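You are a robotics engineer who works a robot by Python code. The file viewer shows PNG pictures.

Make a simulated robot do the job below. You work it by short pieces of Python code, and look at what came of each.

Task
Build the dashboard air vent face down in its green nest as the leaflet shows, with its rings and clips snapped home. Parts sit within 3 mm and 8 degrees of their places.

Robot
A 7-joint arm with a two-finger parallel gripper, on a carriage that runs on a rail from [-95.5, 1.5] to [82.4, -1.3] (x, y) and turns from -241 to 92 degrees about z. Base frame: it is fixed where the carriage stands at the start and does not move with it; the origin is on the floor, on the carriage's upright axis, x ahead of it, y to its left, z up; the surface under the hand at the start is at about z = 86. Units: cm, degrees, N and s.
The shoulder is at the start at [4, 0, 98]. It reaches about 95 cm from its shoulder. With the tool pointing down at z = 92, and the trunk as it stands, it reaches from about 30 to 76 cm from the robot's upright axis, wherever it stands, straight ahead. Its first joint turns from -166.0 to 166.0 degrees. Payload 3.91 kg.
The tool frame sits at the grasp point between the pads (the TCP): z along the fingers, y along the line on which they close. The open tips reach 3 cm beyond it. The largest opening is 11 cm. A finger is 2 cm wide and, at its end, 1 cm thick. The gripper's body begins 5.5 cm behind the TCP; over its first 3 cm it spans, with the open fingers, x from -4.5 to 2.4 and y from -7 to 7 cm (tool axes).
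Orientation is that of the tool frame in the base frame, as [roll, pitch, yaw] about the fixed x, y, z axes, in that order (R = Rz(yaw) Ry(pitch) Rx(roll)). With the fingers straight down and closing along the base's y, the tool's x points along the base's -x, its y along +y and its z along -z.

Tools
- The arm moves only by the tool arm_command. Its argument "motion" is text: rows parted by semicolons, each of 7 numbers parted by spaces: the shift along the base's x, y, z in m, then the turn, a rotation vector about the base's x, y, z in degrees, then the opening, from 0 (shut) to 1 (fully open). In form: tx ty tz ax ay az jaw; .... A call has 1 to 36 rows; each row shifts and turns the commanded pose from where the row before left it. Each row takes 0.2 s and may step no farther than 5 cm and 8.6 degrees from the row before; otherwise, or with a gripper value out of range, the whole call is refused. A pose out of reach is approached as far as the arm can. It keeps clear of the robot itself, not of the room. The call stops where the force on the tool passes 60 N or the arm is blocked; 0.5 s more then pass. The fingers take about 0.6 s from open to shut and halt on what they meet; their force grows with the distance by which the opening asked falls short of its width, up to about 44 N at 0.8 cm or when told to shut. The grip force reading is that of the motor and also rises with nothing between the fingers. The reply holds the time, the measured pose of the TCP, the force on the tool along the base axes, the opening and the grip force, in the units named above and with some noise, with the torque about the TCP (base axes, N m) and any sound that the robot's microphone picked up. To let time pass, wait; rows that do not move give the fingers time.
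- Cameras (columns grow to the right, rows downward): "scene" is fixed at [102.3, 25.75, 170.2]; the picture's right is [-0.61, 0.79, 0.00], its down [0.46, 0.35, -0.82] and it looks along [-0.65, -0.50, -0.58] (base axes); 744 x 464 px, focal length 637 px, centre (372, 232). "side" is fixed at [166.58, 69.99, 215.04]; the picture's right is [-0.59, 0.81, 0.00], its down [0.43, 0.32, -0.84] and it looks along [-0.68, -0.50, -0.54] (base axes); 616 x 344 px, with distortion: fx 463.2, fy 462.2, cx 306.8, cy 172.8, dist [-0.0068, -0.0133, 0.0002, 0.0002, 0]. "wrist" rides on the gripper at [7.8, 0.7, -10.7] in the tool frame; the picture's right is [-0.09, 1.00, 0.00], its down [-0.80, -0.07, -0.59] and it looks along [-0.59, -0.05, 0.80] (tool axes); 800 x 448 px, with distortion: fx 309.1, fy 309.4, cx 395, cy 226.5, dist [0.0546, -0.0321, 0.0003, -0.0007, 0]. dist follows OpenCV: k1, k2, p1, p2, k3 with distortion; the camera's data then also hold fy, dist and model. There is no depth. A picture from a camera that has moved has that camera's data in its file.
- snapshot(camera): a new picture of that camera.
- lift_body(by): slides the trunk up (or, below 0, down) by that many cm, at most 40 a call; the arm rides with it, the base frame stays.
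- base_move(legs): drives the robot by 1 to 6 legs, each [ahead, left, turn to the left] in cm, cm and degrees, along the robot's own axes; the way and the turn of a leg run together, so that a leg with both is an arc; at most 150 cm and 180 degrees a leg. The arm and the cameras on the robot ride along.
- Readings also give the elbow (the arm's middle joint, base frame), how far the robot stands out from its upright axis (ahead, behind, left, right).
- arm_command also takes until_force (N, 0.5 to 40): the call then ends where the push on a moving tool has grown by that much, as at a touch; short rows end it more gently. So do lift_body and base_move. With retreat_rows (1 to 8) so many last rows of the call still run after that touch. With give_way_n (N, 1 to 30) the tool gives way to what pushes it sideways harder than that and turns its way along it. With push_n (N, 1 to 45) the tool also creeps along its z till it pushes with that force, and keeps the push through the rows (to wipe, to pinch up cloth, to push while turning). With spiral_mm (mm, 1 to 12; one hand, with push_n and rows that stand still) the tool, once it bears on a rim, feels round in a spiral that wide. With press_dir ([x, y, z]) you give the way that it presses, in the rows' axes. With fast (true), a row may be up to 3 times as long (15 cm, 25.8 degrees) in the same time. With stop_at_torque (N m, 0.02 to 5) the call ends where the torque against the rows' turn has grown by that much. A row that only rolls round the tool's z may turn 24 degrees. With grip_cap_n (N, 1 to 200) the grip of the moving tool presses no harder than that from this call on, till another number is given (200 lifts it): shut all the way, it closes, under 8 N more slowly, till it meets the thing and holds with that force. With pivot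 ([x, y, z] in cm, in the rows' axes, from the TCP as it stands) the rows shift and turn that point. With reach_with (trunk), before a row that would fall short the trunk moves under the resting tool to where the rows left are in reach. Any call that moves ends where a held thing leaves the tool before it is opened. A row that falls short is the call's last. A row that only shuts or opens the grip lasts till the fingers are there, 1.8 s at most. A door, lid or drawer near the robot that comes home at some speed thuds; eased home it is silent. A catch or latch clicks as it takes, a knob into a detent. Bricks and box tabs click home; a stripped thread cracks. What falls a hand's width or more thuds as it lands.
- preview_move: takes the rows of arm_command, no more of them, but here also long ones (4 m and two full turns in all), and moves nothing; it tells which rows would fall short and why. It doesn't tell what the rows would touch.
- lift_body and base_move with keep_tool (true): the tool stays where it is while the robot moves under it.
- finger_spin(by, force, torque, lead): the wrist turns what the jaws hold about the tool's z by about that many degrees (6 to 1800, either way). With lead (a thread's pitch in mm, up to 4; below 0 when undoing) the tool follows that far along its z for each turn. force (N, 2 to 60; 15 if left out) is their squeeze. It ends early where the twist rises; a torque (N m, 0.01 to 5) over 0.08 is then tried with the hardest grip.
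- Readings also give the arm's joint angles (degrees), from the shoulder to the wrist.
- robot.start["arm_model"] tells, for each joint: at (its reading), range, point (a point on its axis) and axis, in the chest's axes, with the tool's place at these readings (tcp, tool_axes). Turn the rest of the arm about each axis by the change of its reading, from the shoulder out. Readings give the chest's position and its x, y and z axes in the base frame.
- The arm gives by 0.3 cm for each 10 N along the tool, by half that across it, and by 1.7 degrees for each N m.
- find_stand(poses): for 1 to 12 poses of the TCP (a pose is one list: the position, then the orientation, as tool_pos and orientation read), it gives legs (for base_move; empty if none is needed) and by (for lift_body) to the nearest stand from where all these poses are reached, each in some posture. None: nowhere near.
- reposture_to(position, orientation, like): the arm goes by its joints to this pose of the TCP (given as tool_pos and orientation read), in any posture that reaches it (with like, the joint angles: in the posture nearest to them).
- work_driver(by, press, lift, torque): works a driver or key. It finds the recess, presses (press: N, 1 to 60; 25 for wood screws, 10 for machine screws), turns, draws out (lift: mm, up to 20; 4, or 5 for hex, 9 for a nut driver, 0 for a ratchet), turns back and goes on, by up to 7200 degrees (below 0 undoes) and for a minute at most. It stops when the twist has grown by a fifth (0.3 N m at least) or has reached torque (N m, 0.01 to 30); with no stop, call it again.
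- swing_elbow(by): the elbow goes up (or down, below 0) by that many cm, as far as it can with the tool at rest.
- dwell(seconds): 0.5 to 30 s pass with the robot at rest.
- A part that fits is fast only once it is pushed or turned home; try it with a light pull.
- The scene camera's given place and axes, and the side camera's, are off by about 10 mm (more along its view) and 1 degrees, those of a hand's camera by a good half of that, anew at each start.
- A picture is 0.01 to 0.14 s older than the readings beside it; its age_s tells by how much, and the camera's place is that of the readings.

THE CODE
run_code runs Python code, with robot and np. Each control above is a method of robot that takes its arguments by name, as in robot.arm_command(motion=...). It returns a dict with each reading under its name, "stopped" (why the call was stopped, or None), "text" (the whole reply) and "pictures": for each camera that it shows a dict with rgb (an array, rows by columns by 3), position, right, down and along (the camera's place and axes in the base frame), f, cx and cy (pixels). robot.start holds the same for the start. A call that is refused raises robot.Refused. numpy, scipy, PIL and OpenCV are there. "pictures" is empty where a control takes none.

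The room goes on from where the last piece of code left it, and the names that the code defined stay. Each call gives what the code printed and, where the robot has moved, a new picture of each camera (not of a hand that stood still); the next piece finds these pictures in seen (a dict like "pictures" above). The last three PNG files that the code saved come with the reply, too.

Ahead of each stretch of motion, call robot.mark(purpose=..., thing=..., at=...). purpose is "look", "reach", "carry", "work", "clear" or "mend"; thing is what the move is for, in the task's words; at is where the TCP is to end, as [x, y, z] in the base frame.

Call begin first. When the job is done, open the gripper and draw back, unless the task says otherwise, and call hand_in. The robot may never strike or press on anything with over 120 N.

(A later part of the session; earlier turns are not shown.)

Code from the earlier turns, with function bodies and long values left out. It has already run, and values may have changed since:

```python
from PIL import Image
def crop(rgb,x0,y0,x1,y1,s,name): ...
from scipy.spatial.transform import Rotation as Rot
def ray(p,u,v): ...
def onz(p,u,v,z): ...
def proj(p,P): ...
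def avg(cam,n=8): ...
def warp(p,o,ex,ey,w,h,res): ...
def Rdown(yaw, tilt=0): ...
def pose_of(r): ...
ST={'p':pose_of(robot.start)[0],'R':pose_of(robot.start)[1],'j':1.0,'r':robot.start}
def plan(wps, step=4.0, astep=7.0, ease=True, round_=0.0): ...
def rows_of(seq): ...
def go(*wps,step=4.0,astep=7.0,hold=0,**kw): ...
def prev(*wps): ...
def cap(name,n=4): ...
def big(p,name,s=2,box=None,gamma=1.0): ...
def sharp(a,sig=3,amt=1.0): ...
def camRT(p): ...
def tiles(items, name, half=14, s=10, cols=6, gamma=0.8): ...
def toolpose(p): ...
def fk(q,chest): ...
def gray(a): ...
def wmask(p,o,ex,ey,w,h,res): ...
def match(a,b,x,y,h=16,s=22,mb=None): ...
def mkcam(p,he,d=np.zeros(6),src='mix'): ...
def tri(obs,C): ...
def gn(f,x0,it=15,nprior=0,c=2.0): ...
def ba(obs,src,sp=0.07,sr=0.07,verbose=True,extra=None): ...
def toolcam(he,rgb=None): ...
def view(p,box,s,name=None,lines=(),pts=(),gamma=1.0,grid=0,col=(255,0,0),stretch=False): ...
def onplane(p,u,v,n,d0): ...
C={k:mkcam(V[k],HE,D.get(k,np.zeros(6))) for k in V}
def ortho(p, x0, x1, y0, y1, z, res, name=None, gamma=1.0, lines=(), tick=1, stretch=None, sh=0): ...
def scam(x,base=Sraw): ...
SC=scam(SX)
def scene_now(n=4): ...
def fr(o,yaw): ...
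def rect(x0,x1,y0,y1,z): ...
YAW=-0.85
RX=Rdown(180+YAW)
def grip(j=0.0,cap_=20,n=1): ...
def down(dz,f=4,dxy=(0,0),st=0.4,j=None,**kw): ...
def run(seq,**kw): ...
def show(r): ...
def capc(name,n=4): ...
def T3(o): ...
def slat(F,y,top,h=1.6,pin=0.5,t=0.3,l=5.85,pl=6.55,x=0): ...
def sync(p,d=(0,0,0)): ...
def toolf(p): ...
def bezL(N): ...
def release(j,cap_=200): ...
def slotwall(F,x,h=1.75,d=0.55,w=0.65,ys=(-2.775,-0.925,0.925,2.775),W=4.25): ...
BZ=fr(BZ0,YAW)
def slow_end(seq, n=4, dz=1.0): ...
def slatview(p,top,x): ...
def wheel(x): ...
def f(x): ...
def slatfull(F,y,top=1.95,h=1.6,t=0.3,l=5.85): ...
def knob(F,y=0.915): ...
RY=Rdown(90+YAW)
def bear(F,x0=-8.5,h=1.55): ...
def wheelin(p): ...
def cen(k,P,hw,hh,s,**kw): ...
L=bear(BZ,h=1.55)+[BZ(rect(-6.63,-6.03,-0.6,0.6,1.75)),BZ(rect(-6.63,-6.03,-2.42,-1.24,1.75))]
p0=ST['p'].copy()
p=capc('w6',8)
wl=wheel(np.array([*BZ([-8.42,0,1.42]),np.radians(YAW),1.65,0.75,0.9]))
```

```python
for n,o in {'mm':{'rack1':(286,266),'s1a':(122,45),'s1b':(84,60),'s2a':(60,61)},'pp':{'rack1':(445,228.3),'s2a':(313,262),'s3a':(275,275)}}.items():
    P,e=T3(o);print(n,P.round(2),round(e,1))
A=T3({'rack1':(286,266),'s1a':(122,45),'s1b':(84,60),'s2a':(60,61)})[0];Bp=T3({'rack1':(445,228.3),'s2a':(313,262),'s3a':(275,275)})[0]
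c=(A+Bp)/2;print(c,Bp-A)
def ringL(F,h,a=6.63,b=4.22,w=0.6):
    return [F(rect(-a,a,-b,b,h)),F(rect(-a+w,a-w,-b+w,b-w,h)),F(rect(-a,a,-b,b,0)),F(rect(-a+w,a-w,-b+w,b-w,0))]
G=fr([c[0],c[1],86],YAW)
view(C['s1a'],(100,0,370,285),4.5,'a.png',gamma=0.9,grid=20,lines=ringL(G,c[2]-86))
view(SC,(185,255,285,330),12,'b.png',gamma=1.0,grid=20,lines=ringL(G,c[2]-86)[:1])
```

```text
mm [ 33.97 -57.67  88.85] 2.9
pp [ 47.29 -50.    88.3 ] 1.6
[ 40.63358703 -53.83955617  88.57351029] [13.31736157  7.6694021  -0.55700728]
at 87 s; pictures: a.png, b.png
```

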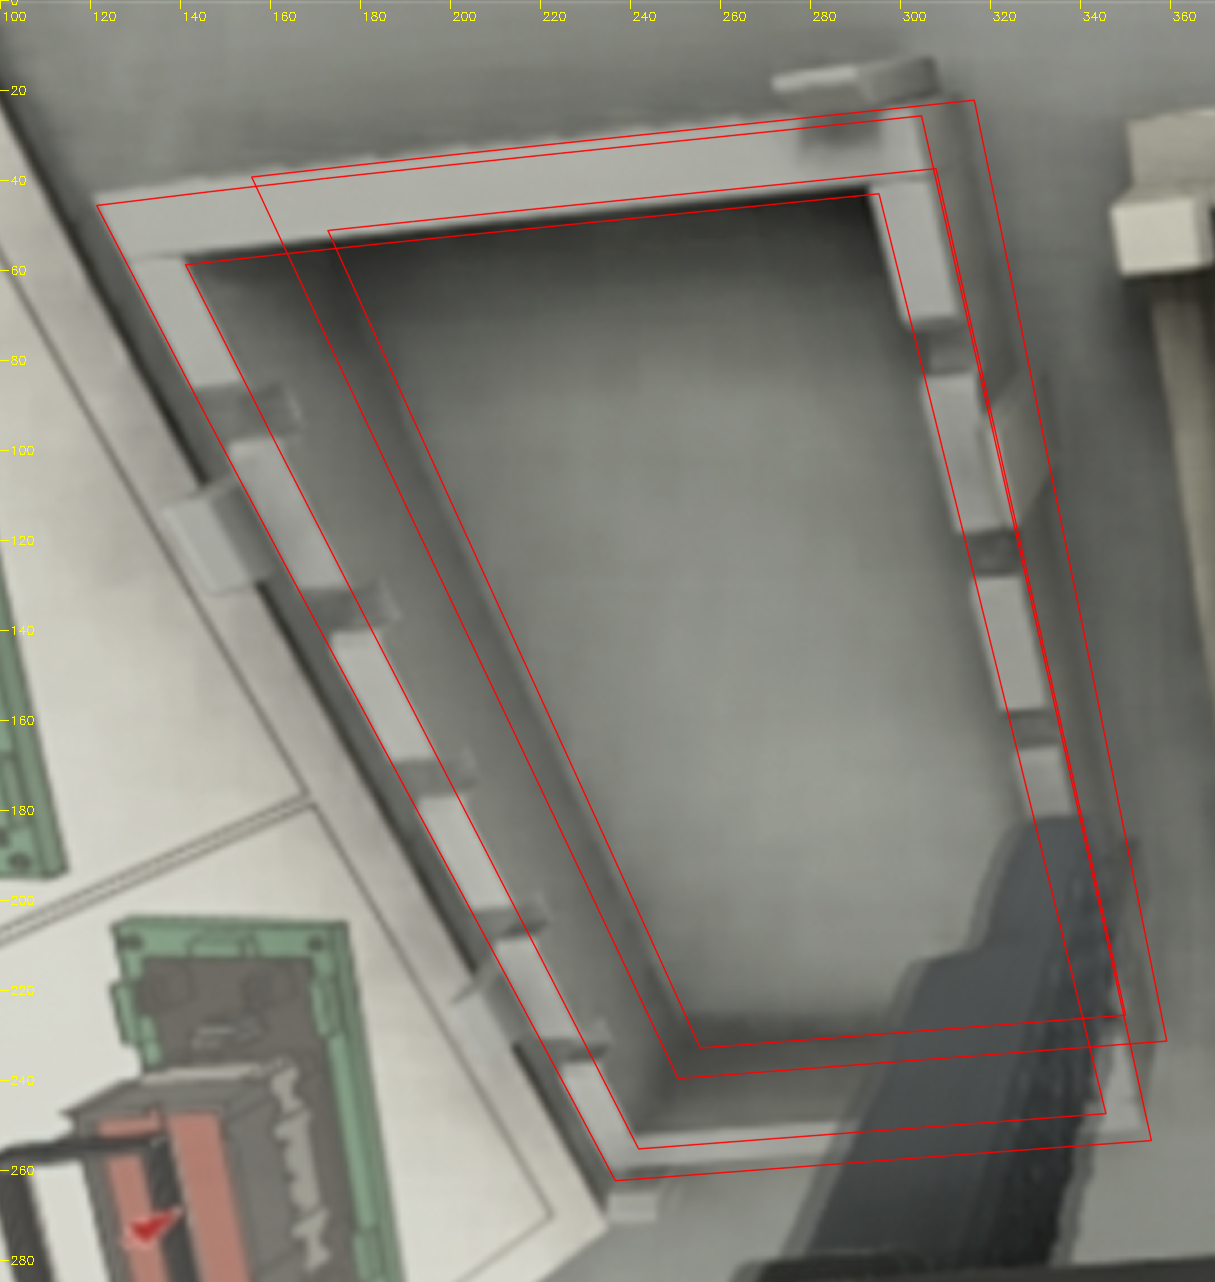

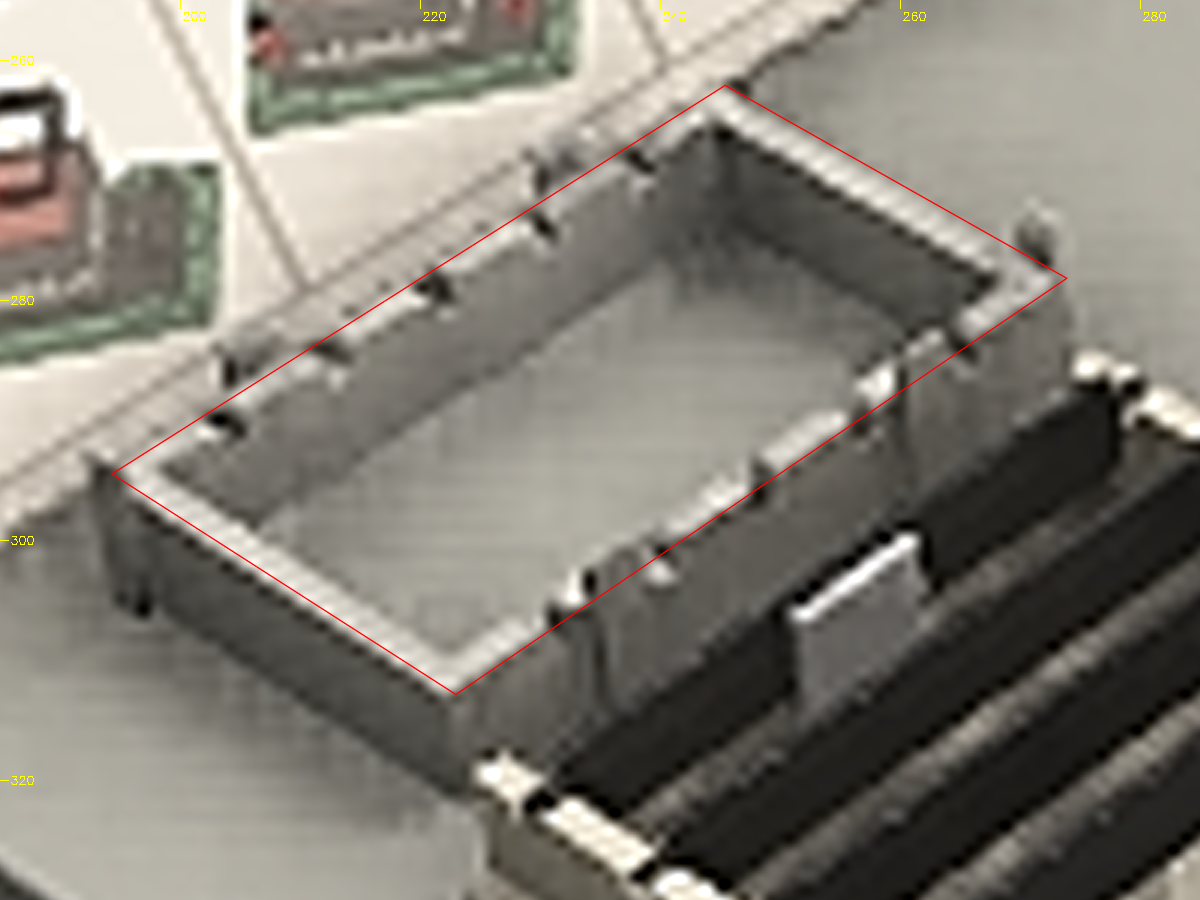

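```python
ST['p']=ST['p']+[-0.05,-0.1,-0.03]
robot.mark(purpose='reach',thing='grey ring',at=[40.55,-53.85,89.9])
seq=plan([([38.5,-53,96.5],RX,0.89),([40.55,-53.85,95],RX,0.89)])
r=run(slow_end(seq,4,1.8))
p=capc('g1');print(p['T'])
G=fr([40.55,-53.85,86],YAW)
view(p,(260,20,530,285),4.5,'a.png',gamma=0.9,grid=20,lines=ringL(G,2.55))
```

```text
91.0 pos [40.74, -53.91, 93.08] ori [179.9, -0.1, 178.7] F [-0.1, -0.2, 0.1] T [-0.02, 0.01, -0.01] open 9.76 grip 0.0 
   joint angles: [54.4, 46.2, -2.8, 62.7, 2.1, 71.4, -55.8]
[ 40.63006258 -53.92210549  93.09653477]
at 91 s; pictures: scene, wrist, side, a.png
```

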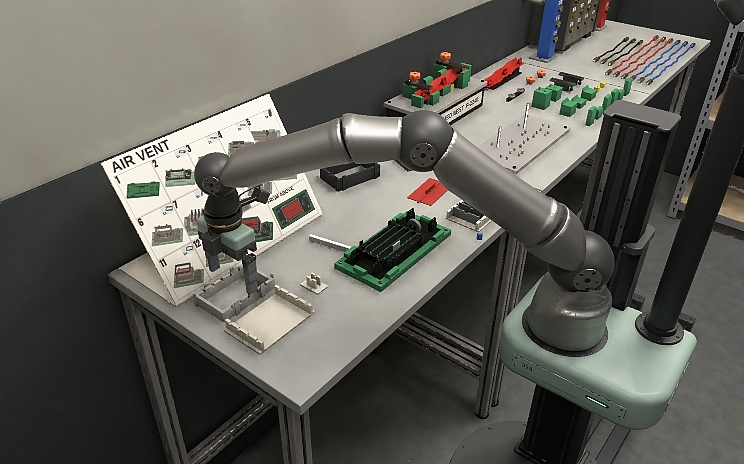

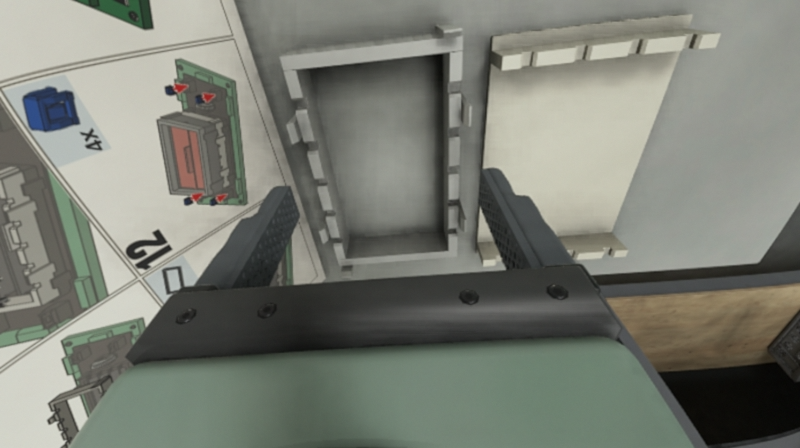

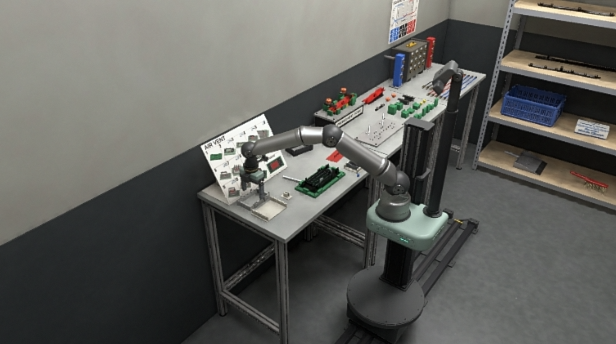

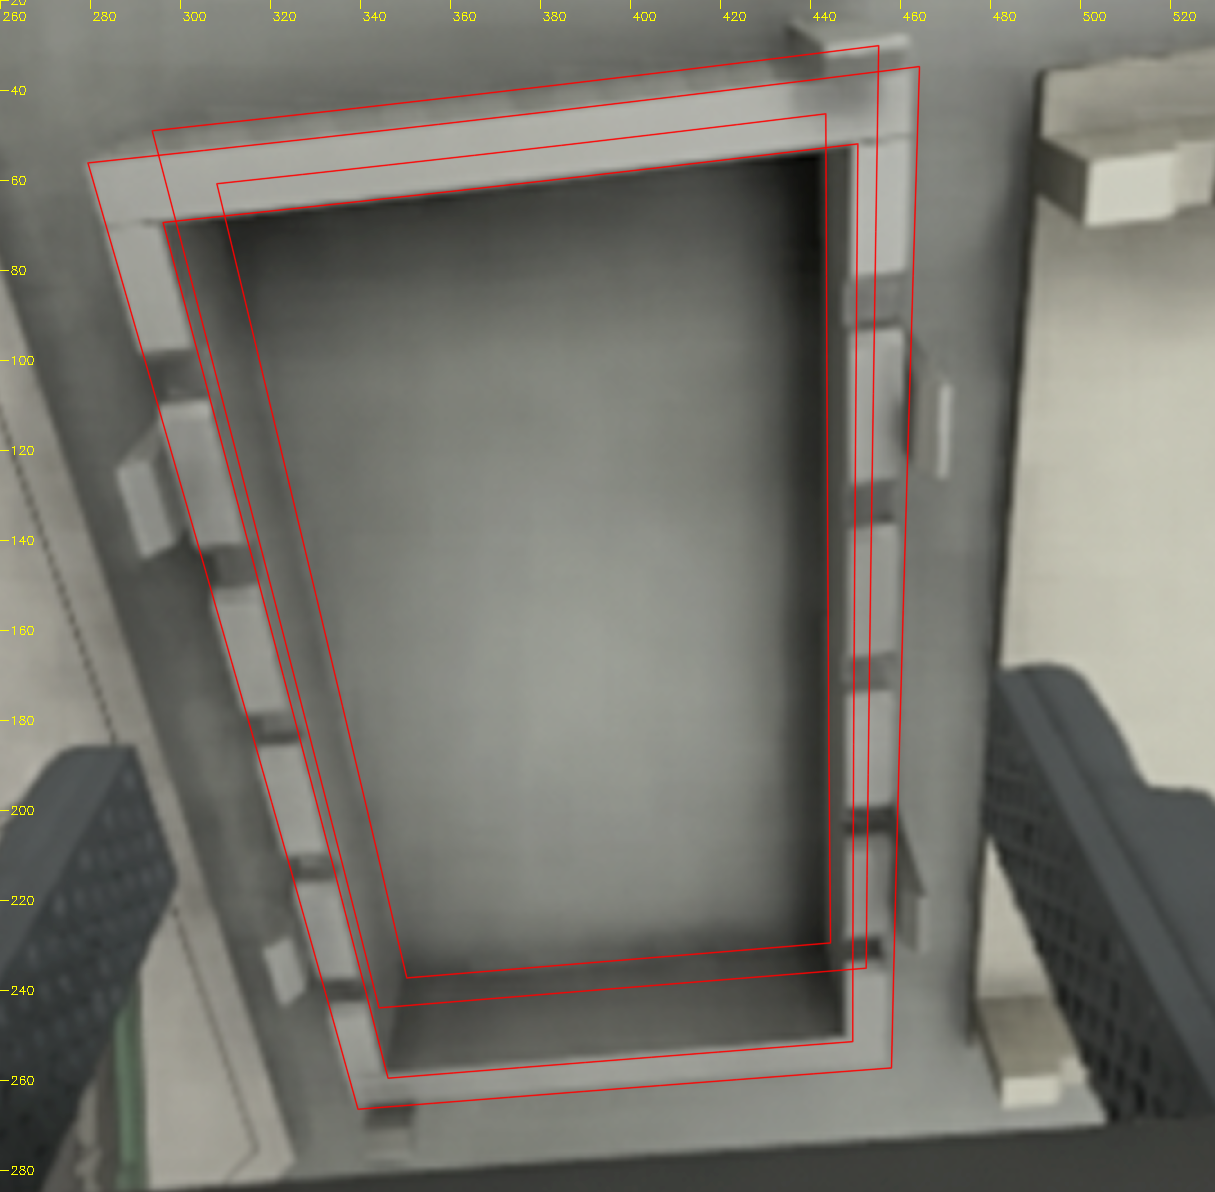

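```python
p0=ST['p'].copy()
r=run([(np.array([40.45,-53.85,z]),RX,0.87) for z in(92.2,91.1,90.3,89.95)],until_force=8)
r=grip(0.0,40)
p=capc('g2');print(p['T'])
def inhand(p,off,yaw=0):
    F=toolf(p);R=Rot.from_euler('z',yaw,degrees=True)
    return lambda L:F(R.apply(np.array(L,float))+off)
Gh=inhand(p,[0,0,86-p['T'][2]])
view(p,(230,20,500,280),4,'a.png',gamma=0.9,grid=20,lines=ringL(Gh,2.5))
```

```text
92.8 pos [40.58, -54.06, 89.78] ori [179.9, -0.2, 179.2] F [0.2, 0.3, -0.7] T [0.02, 0.02, -0.01] open 9.51 grip 0.1 
   joint angles: [54.5, 47.7, -2.7, 65.2, 2.1, 67.3, -56.3]
93.8 pos [40.59, -54.05, 89.75] ori [179.8, -0.2, 179.2] F [-0.3, 0.0, -0.2] T [0.03, 0.01, -0.02] open 8.35 grip 43.2 
   mean force: [0.16, -0.17, 0.24] | joint angles: [54.5, 47.7, -2.7, 65.2, 2.1, 67.3, -56.3]
[ 40.54195545 -54.03342016  89.71208262]
at 94 s; pictures: scene, wrist, side, a.png
```

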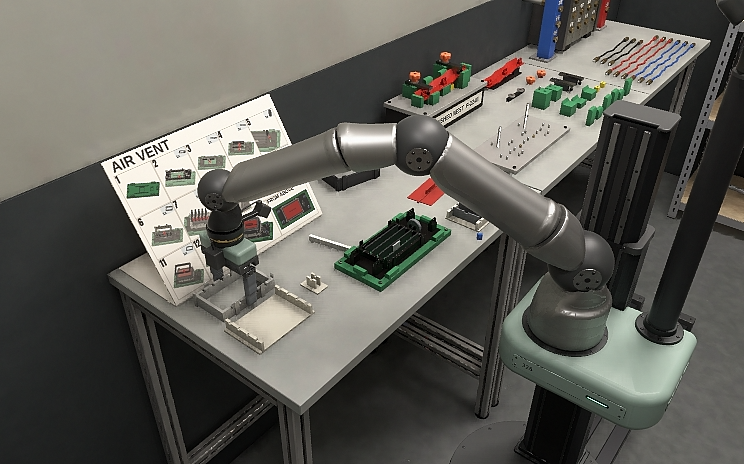

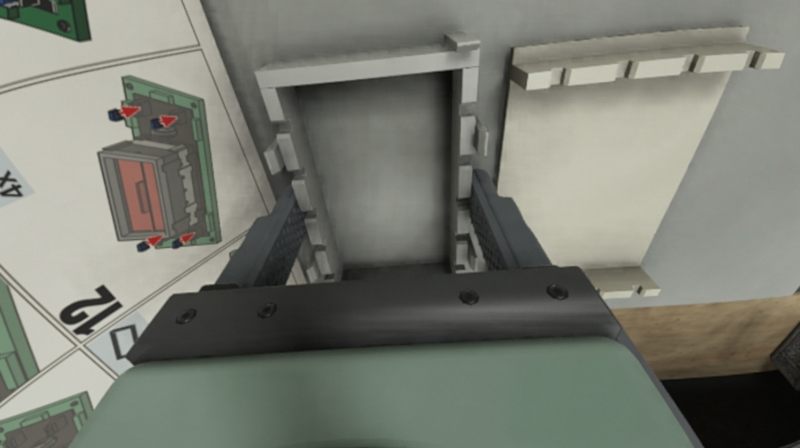

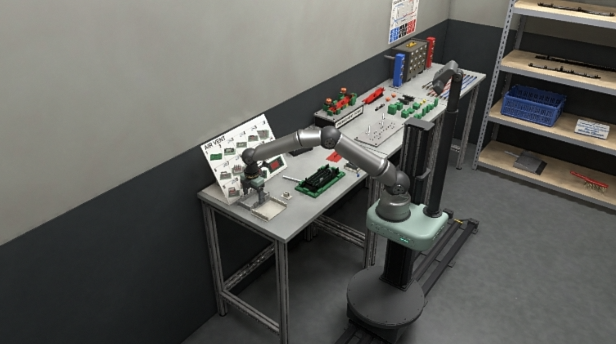

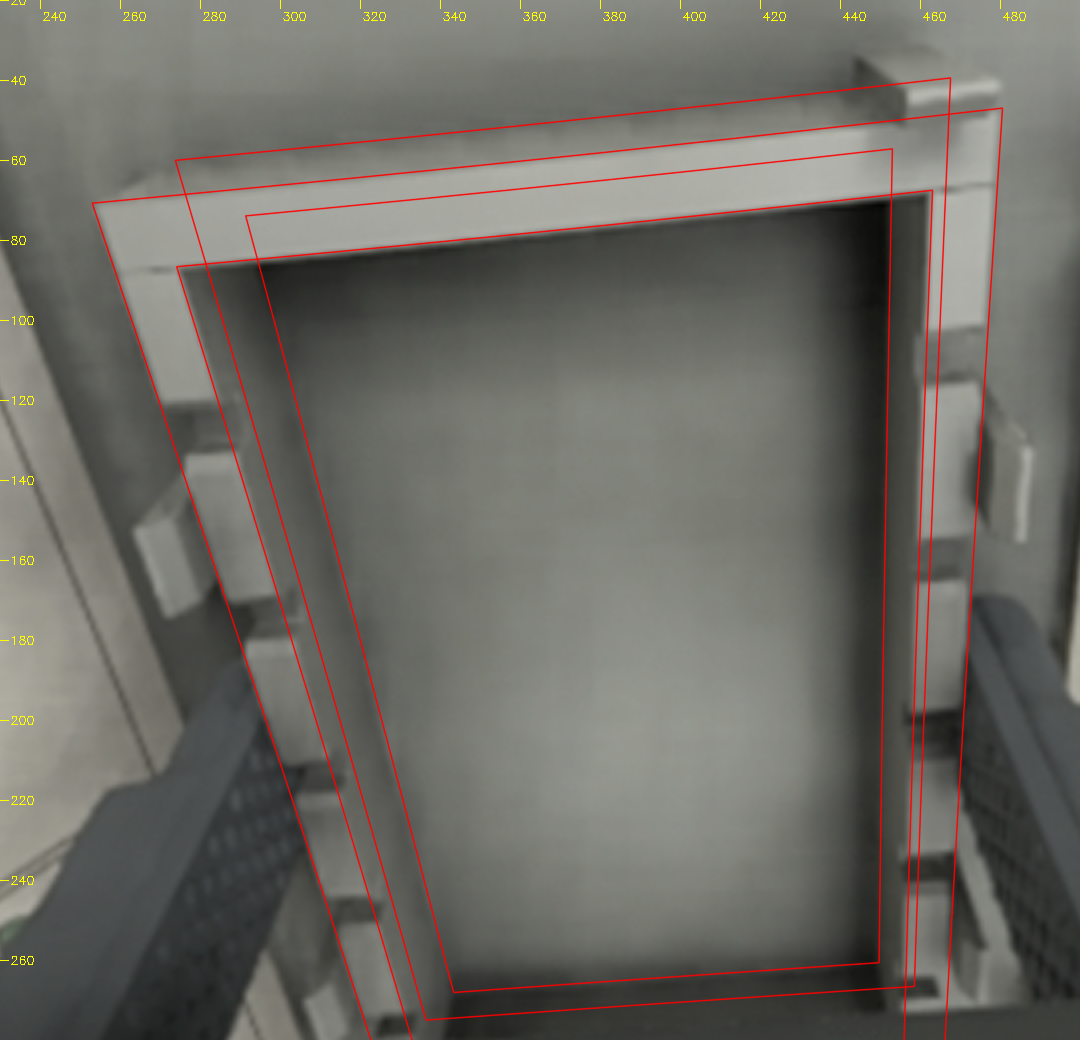

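```python
ST['p']=ST['p']+[0.04,-0.08,-0.08];g0=ST['p'].copy()
t=BZ([0,0,0]);robot.mark(purpose='carry',thing='grey ring onto the bezel',at=[t[0],t[1],92.87])
seq=plan([(g0+[0,0.3,3.6],RX,0),(g0+[-3,2,6.4],RX,0),([t[0]+4,t[1]-1.5,96.3],RX,0),([t[0],t[1],95.8],RX,0)],step=3.5)
r=run(slow_end(seq,6,1.6))
p=capc('g3');print(p['T'])
def bezL2(F):return [F(rect(-6.63,6.63,-4.22,4.22,1.75)),F(rect(-12.35,10.08,-4.8,4.8,0.2))]+sum([slat(F,y,1.95)[:1] for y in(-2.74,-0.915,0.915,2.74)],[])+[F(rect(-1.27,1.27,0.565,1.265,1.78))]
view(p,(230,0,520,280),4.5,'a.png',gamma=0.6,grid=20,lines=bezL2(BZ)+ringL(inhand(p,[0,0,-3.72]),2.5)[:2])
```

```text
98.2 pos [9.97, -37.8, 94.3] ori [179.8, -0.2, 179.2] F [-0.6, 0.1, -0.2] T [-0.02, 0.02, 0.04] open 8.35 grip 43.9 
   joint angles: [70.7, 7.3, -11.1, 123.2, 1.7, 49.8, -82.0]
[ 10.00553637 -37.77947175  94.28344473]
at 98 s; pictures: scene, wrist, side, a.png
```

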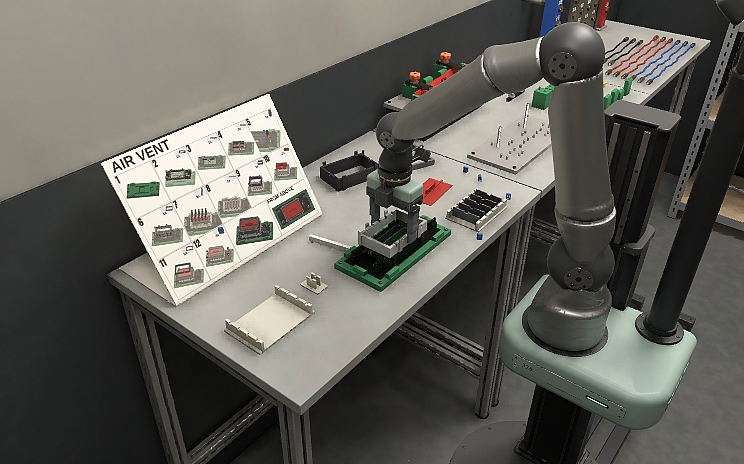

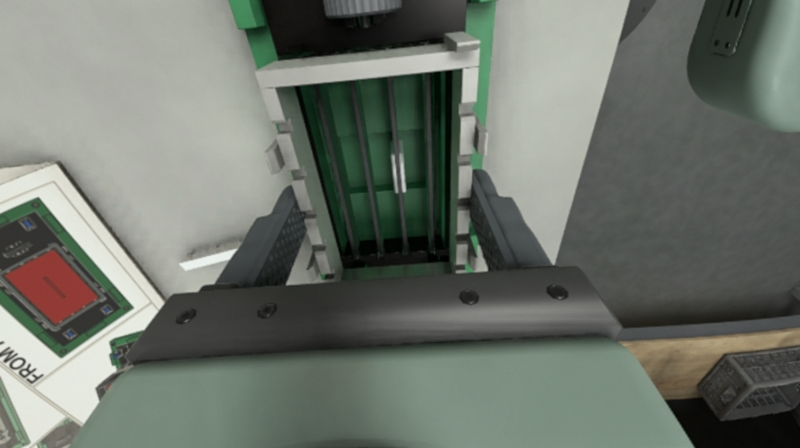

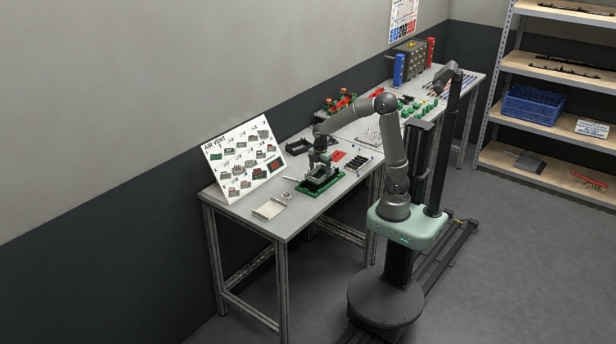

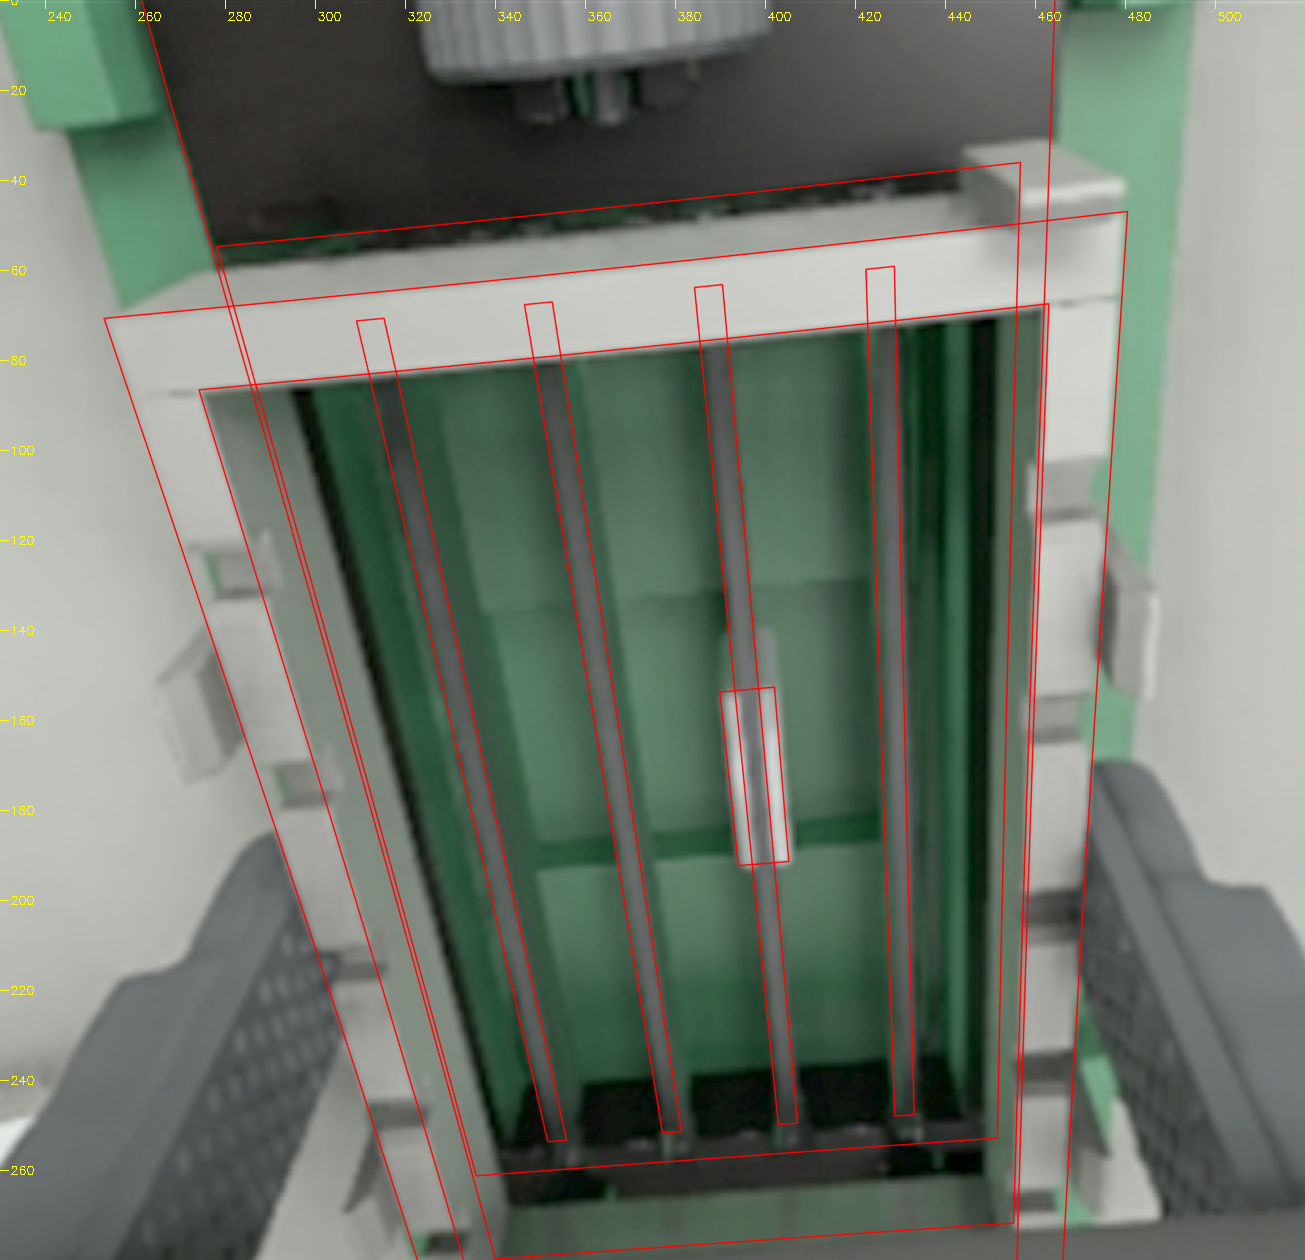

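```python
r=down(1.8,5,(0.02,-0.12),st=0.15)
p=capc('g4');print(p['T'],ST['p'])
view(p,(230,0,520,280),3.6,'a.png',gamma=0.6,grid=20,lines=bezL2(BZ))
```

```text
100.6 pos [10.06, -38.07, 93.1] ori [179.8, -0.6, 179.2] F [-0.7, -0.1, 0.8] T [0.01, 0.06, 0.0] open 8.35 grip 43.7 STOP
   joint angles: [70.4, 8.7, -11.1, 123.6, 1.5, 48.2, -81.6] | stopped in row 9: the force on the tool changed by as much as was asked; the commanded pose now lies on the ro
[  9.98137889 -38.01727458  93.14369576] [  9.98 -38.12  93.1 ]
at 101 s; pictures: scene, wrist, side, a.png
```

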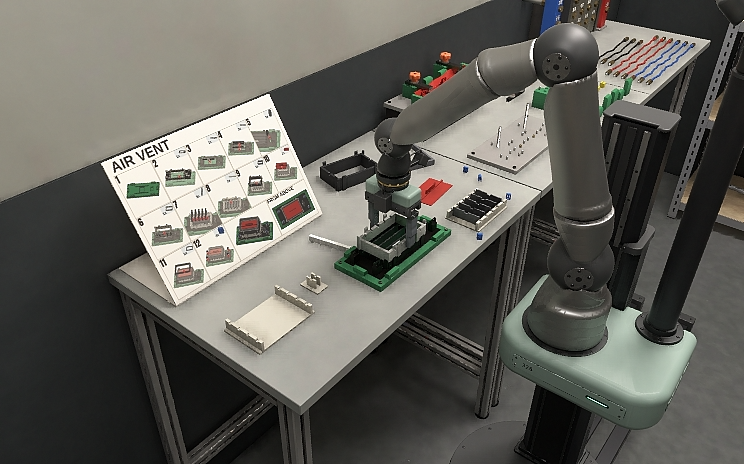

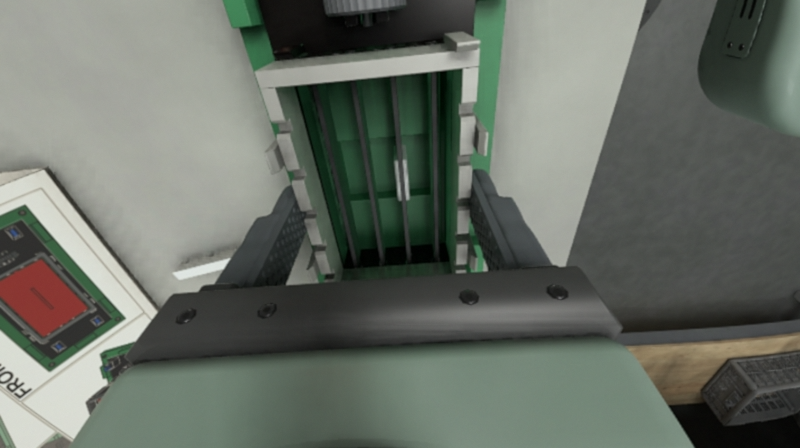

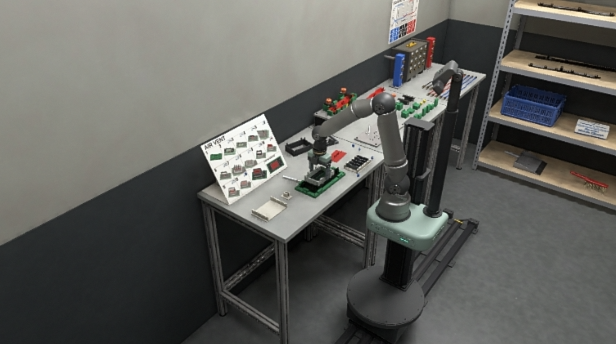

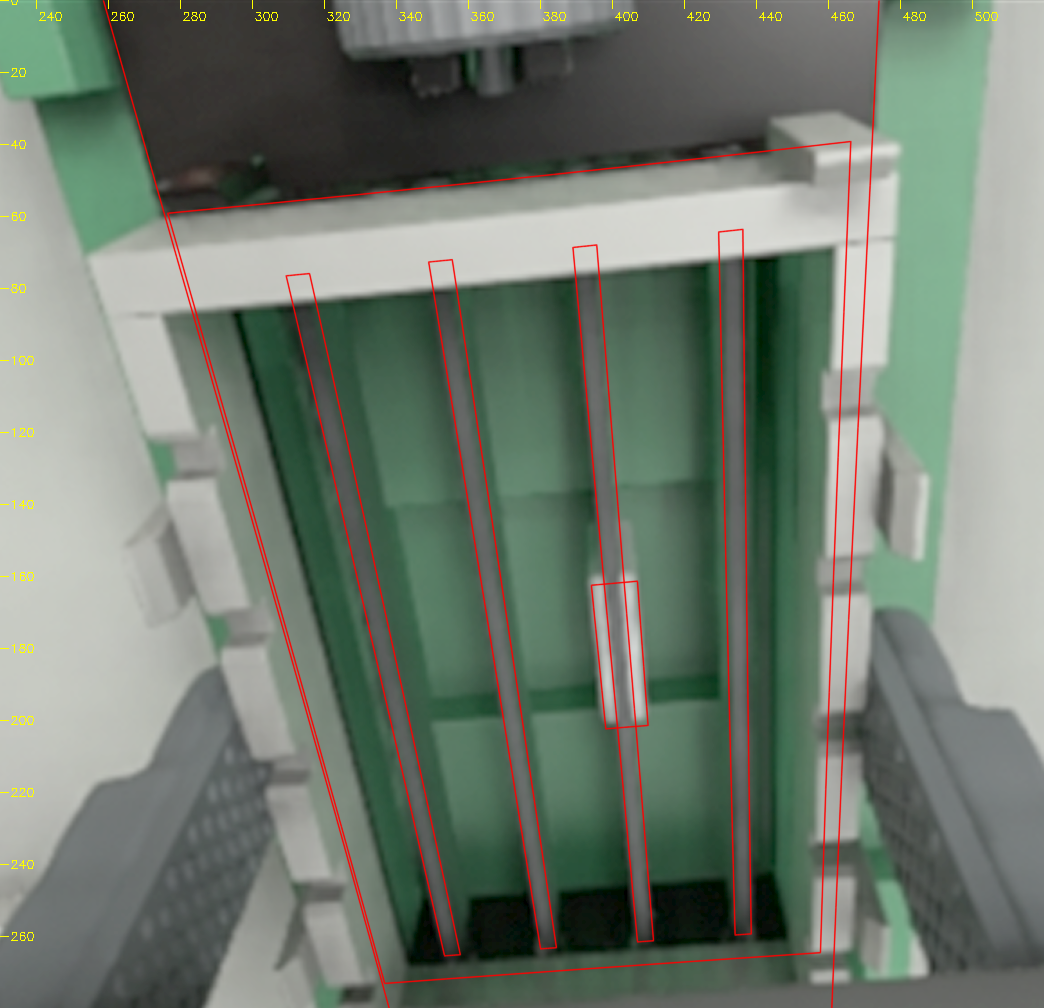

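```python
robot.mark(purpose='work',thing='press the grey ring home',at=[9.9,-38.0,92.87])
r=down(0.9,15,(-0.1,0.03),st=0.1)
print(r['text'])
p=capc('g5');print(p['T'],ST['p'])
view(p,(230,0,520,280),3.6,'a.png',gamma=0.6,grid=20,lines=bezL2(BZ))
```

```text
102.8 pos [9.95, -38.07, 93.01] ori [179.9, -0.1, 179.2] F [0.3, -0.6, 0.0] T [0.03, 0.22, -0.04] open 8.35 grip 43.6 STOP
   joint angles: [70.7, 8.7, -11.2, 123.9, 2.2, 47.7, -82.5] | heard: snap | stopped in row 9: the force on the tool changed by as much as was asked; the commanded pose now lies on the ro
time_s: 102.8
tool_pos: [9.95, -38.07, 93.01]
orientation: [179.9, -0.1, 179.2]
contact_force: [0.3, -0.6, 0.0]
torque: [0.03, 0.22, -0.04]
opening: 8.35
grip_force: 43.6
joint angles: [70.7, 8.7, -11.2, 123.9, 2.2, 47.7, -82.5]
elbow: [6.35, -9.01, 135.13]
joints allow a turn about the tool's z of: [320.0, -90.0]
trunk travel left (down, up): [-42.5, 16.5]
robot x, y, heading: [0.23, 0.29, 0.3]
stands out: [103.6, 116.7, 22.0, 43.7]
chest position: [0.03, -0.02, 98.11]
chest axes: [[1.0, 0.0, 0.0], [0.0, 1.0, 0.0], [0.0, 0.0, 1.0]]
heard: snap
stopped in row 9: the force on the tool changed by as much as was asked; the commanded pose now lies on the row's line, as far along as the tool got
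[  9.89724008 -38.00393572  92.96666527] [  9.9154067  -38.10062201  93.0354067 ]
at 103 s; pictures: scene, wrist, side, a.png
```

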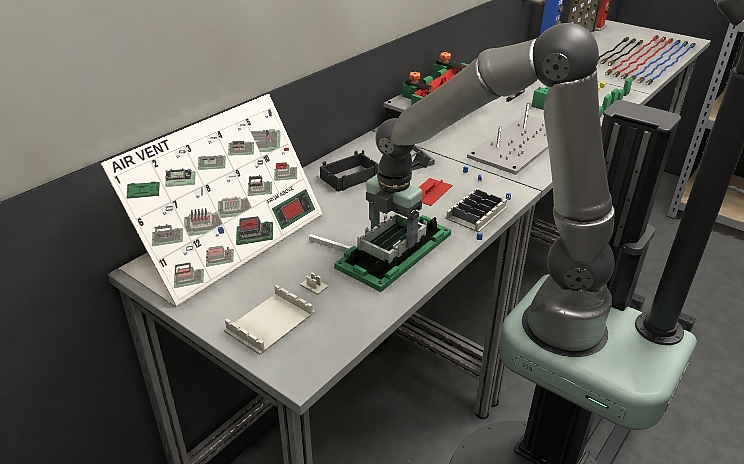

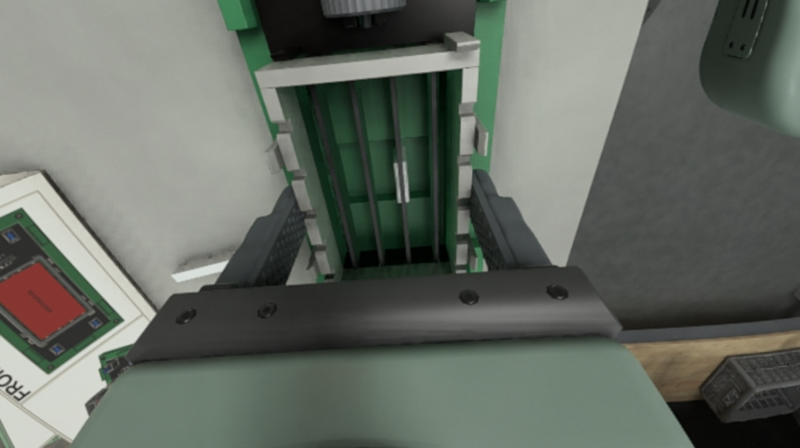

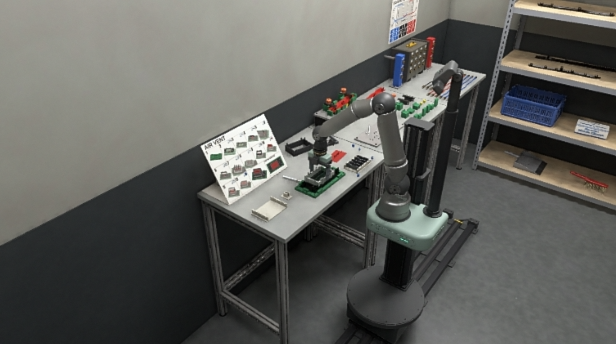

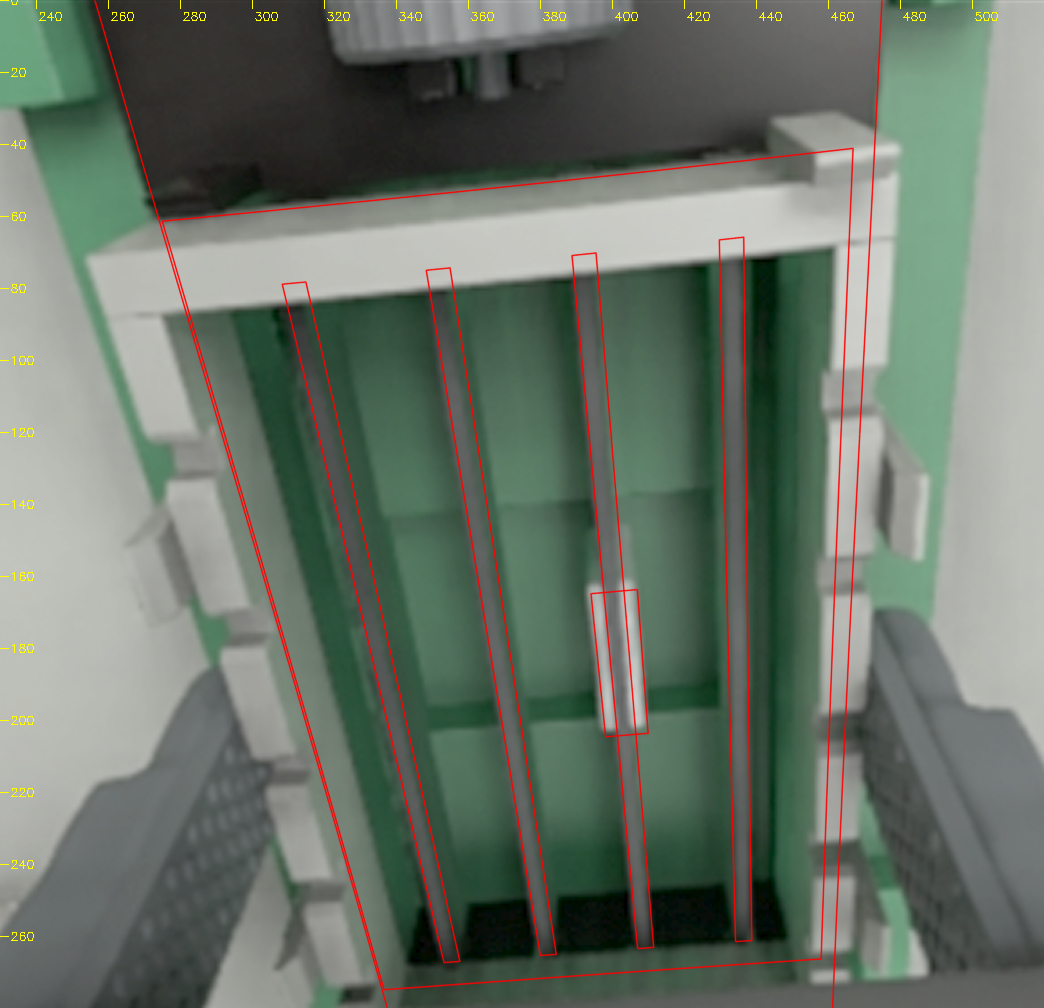

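```python
r=down(1.2,26,st=0.15)
p=capc('g6');print(p['T'],ST['p'])
p0=ST['p'].copy()
r=run([(p0+[0,0,0.15],RX,0),(p0+[0,0,0.3],RX,0),(p0+[0,0,0.4],RX,0),(p0+[0,0,0.4],RX,0),(p0+[0,0,0.4],RX,0)])
q=capc('g7');print(q['T'])
Image.fromarray(np.hstack([view(k,(230,0,420,210),4,gamma=0.6,grid=20) for k in(p,q)])).save('a.png')
```

```text
105.2 pos [10.0, -38.12, 93.01] ori [179.8, 0.0, 179.1] F [0.3, 2.0, 0.7] T [0.06, 0.14, 0.07] open 8.35 grip 43.6 STOP
   joint angles: [70.6, 8.8, -11.3, 123.8, 2.3, 47.8, -82.4] | stopped in row 8: the force on the tool changed by as much as was asked; the commanded pose now lies on the ro
[  9.94402258 -38.05571441  92.96807012] [  9.9154067  -38.10062201  93.01      ]
106.2 pos [9.95, -38.03, 93.35] ori [179.6, 0.0, 179.1] F [-0.7, 2.6, -2.7] T [0.15, 0.03, -0.03] open 8.35 grip 43.4 
   mean force: [-0.46, 2.16, -2.76] | joint angles: [70.7, 8.6, -11.4, 123.5, 2.5, 48.5, -82.8]
[  9.90992671 -38.02198635  93.31675908]
at 106 s; pictures: scene, wrist, side, a.png
```

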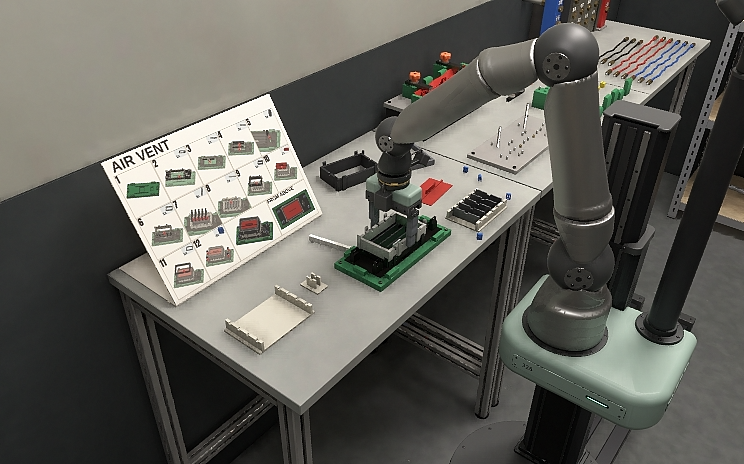

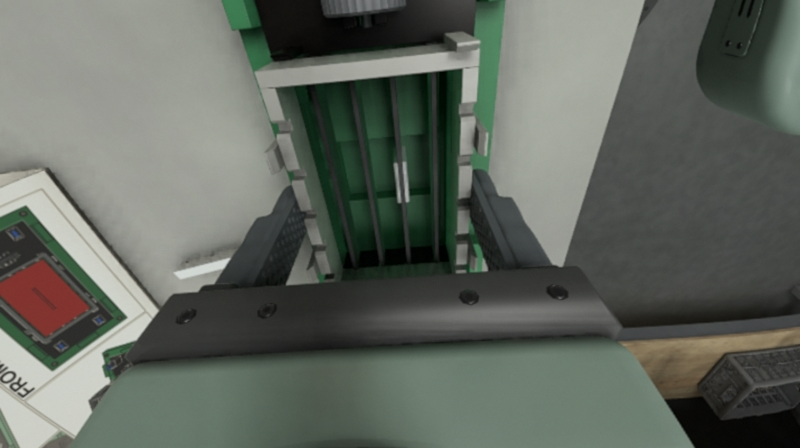

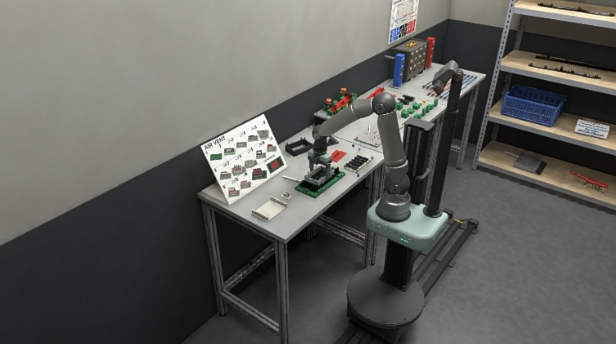

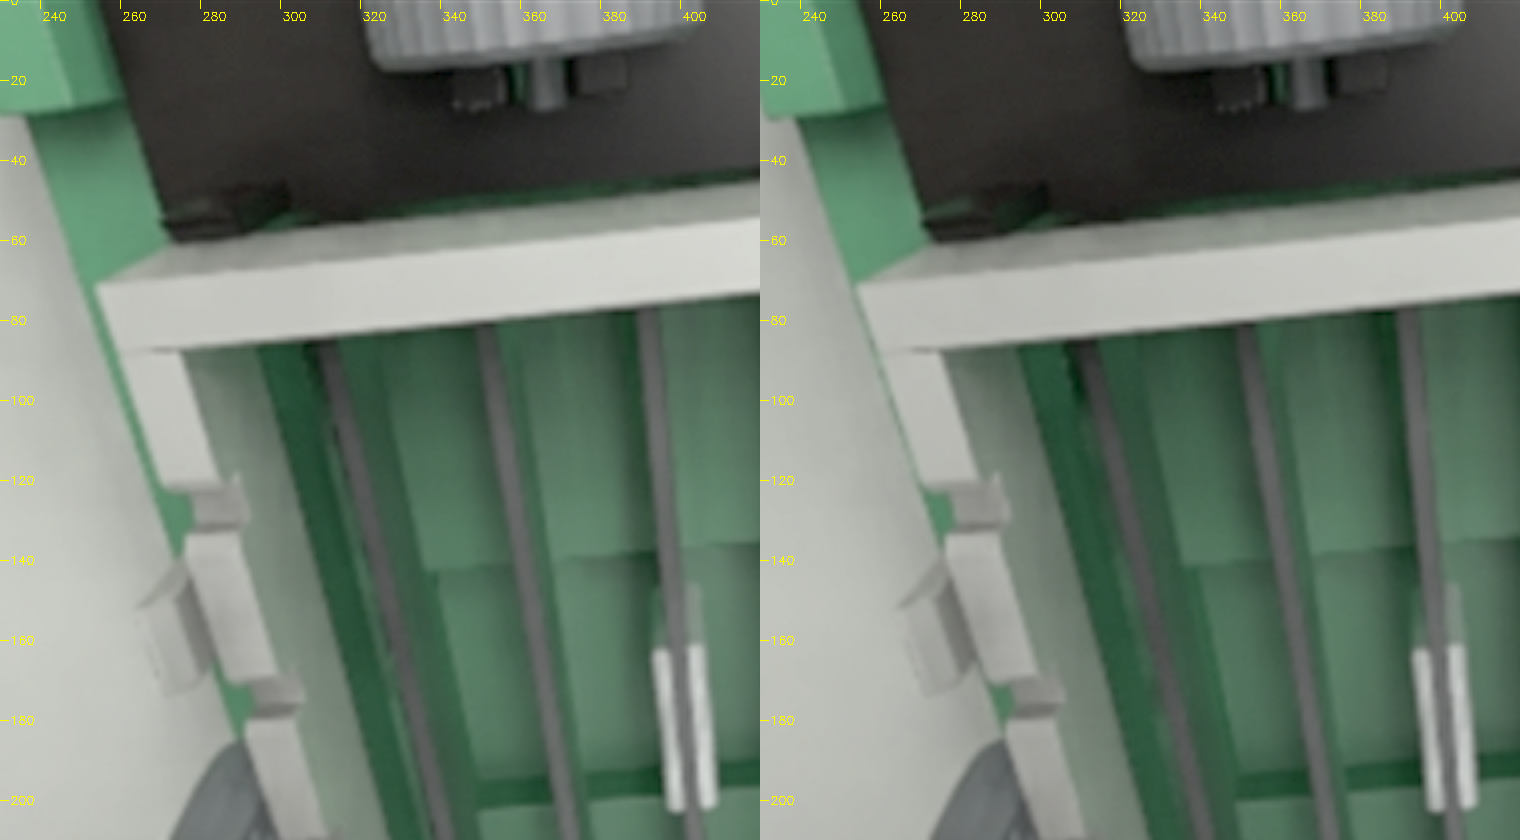

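```python
r=down(0.7,4,(0,0.07),st=0.14)
robot.mark(purpose='clear',thing='grey ring',at=list(ST['p']+[0,0,4]))
r=release(0.9)
p0=ST['p'].copy()
r=go((p0+[0,0,3.3],RX,0.9),([5,-38.8,98],Rdown(140),0.9),step=3)
p=capc('g8',6);print(p['T'])
view(C['w3'],(0,0,260,190),5,'a.png',gamma=0.6,grid=20)
view(SC,(435,180,520,245),14,'b.png',gamma=0.6,grid=10)
```

```text
107.7 pos [9.87, -38.04, 93.09] ori [179.8, 0.0, 179.2] F [0.8, 0.1, -0.2] T [0.01, 0.14, 0.0] open 8.35 grip 43.8 STOP
   joint angles: [70.6, 8.8, -11.4, 123.9, 2.3, 47.7, -82.6] | stopped in row 5: the force on the tool changed by as much as was asked; the commanded pose now lies on the ro
108.3 pos [9.87, -38.05, 93.09] ori [179.8, -0.1, 179.1] F [-1.0, 0.3, -0.5] T [0.04, -0.02, -0.04] open 9.94 grip 0.1 
   mean force: [-0.31, 0.0, -0.12] | joint angles: [70.5, 8.8, -11.4, 123.9, 2.3, 47.7, -82.6]
110.6 pos [4.96, -38.83, 98.04] ori [180.0, 0.2, 139.8] F [-0.3, -0.3, 0.7] T [0.0, 0.0, -0.04] open 9.94 grip 0.0 
   joint angles: [71.5, 4.8, -18.0, 119.6, 1.9, 55.8, -50.5]
[  4.99107458 -38.80635234  98.04022196]
at 111 s; pictures: scene, wrist, side, a.png, b.png
```

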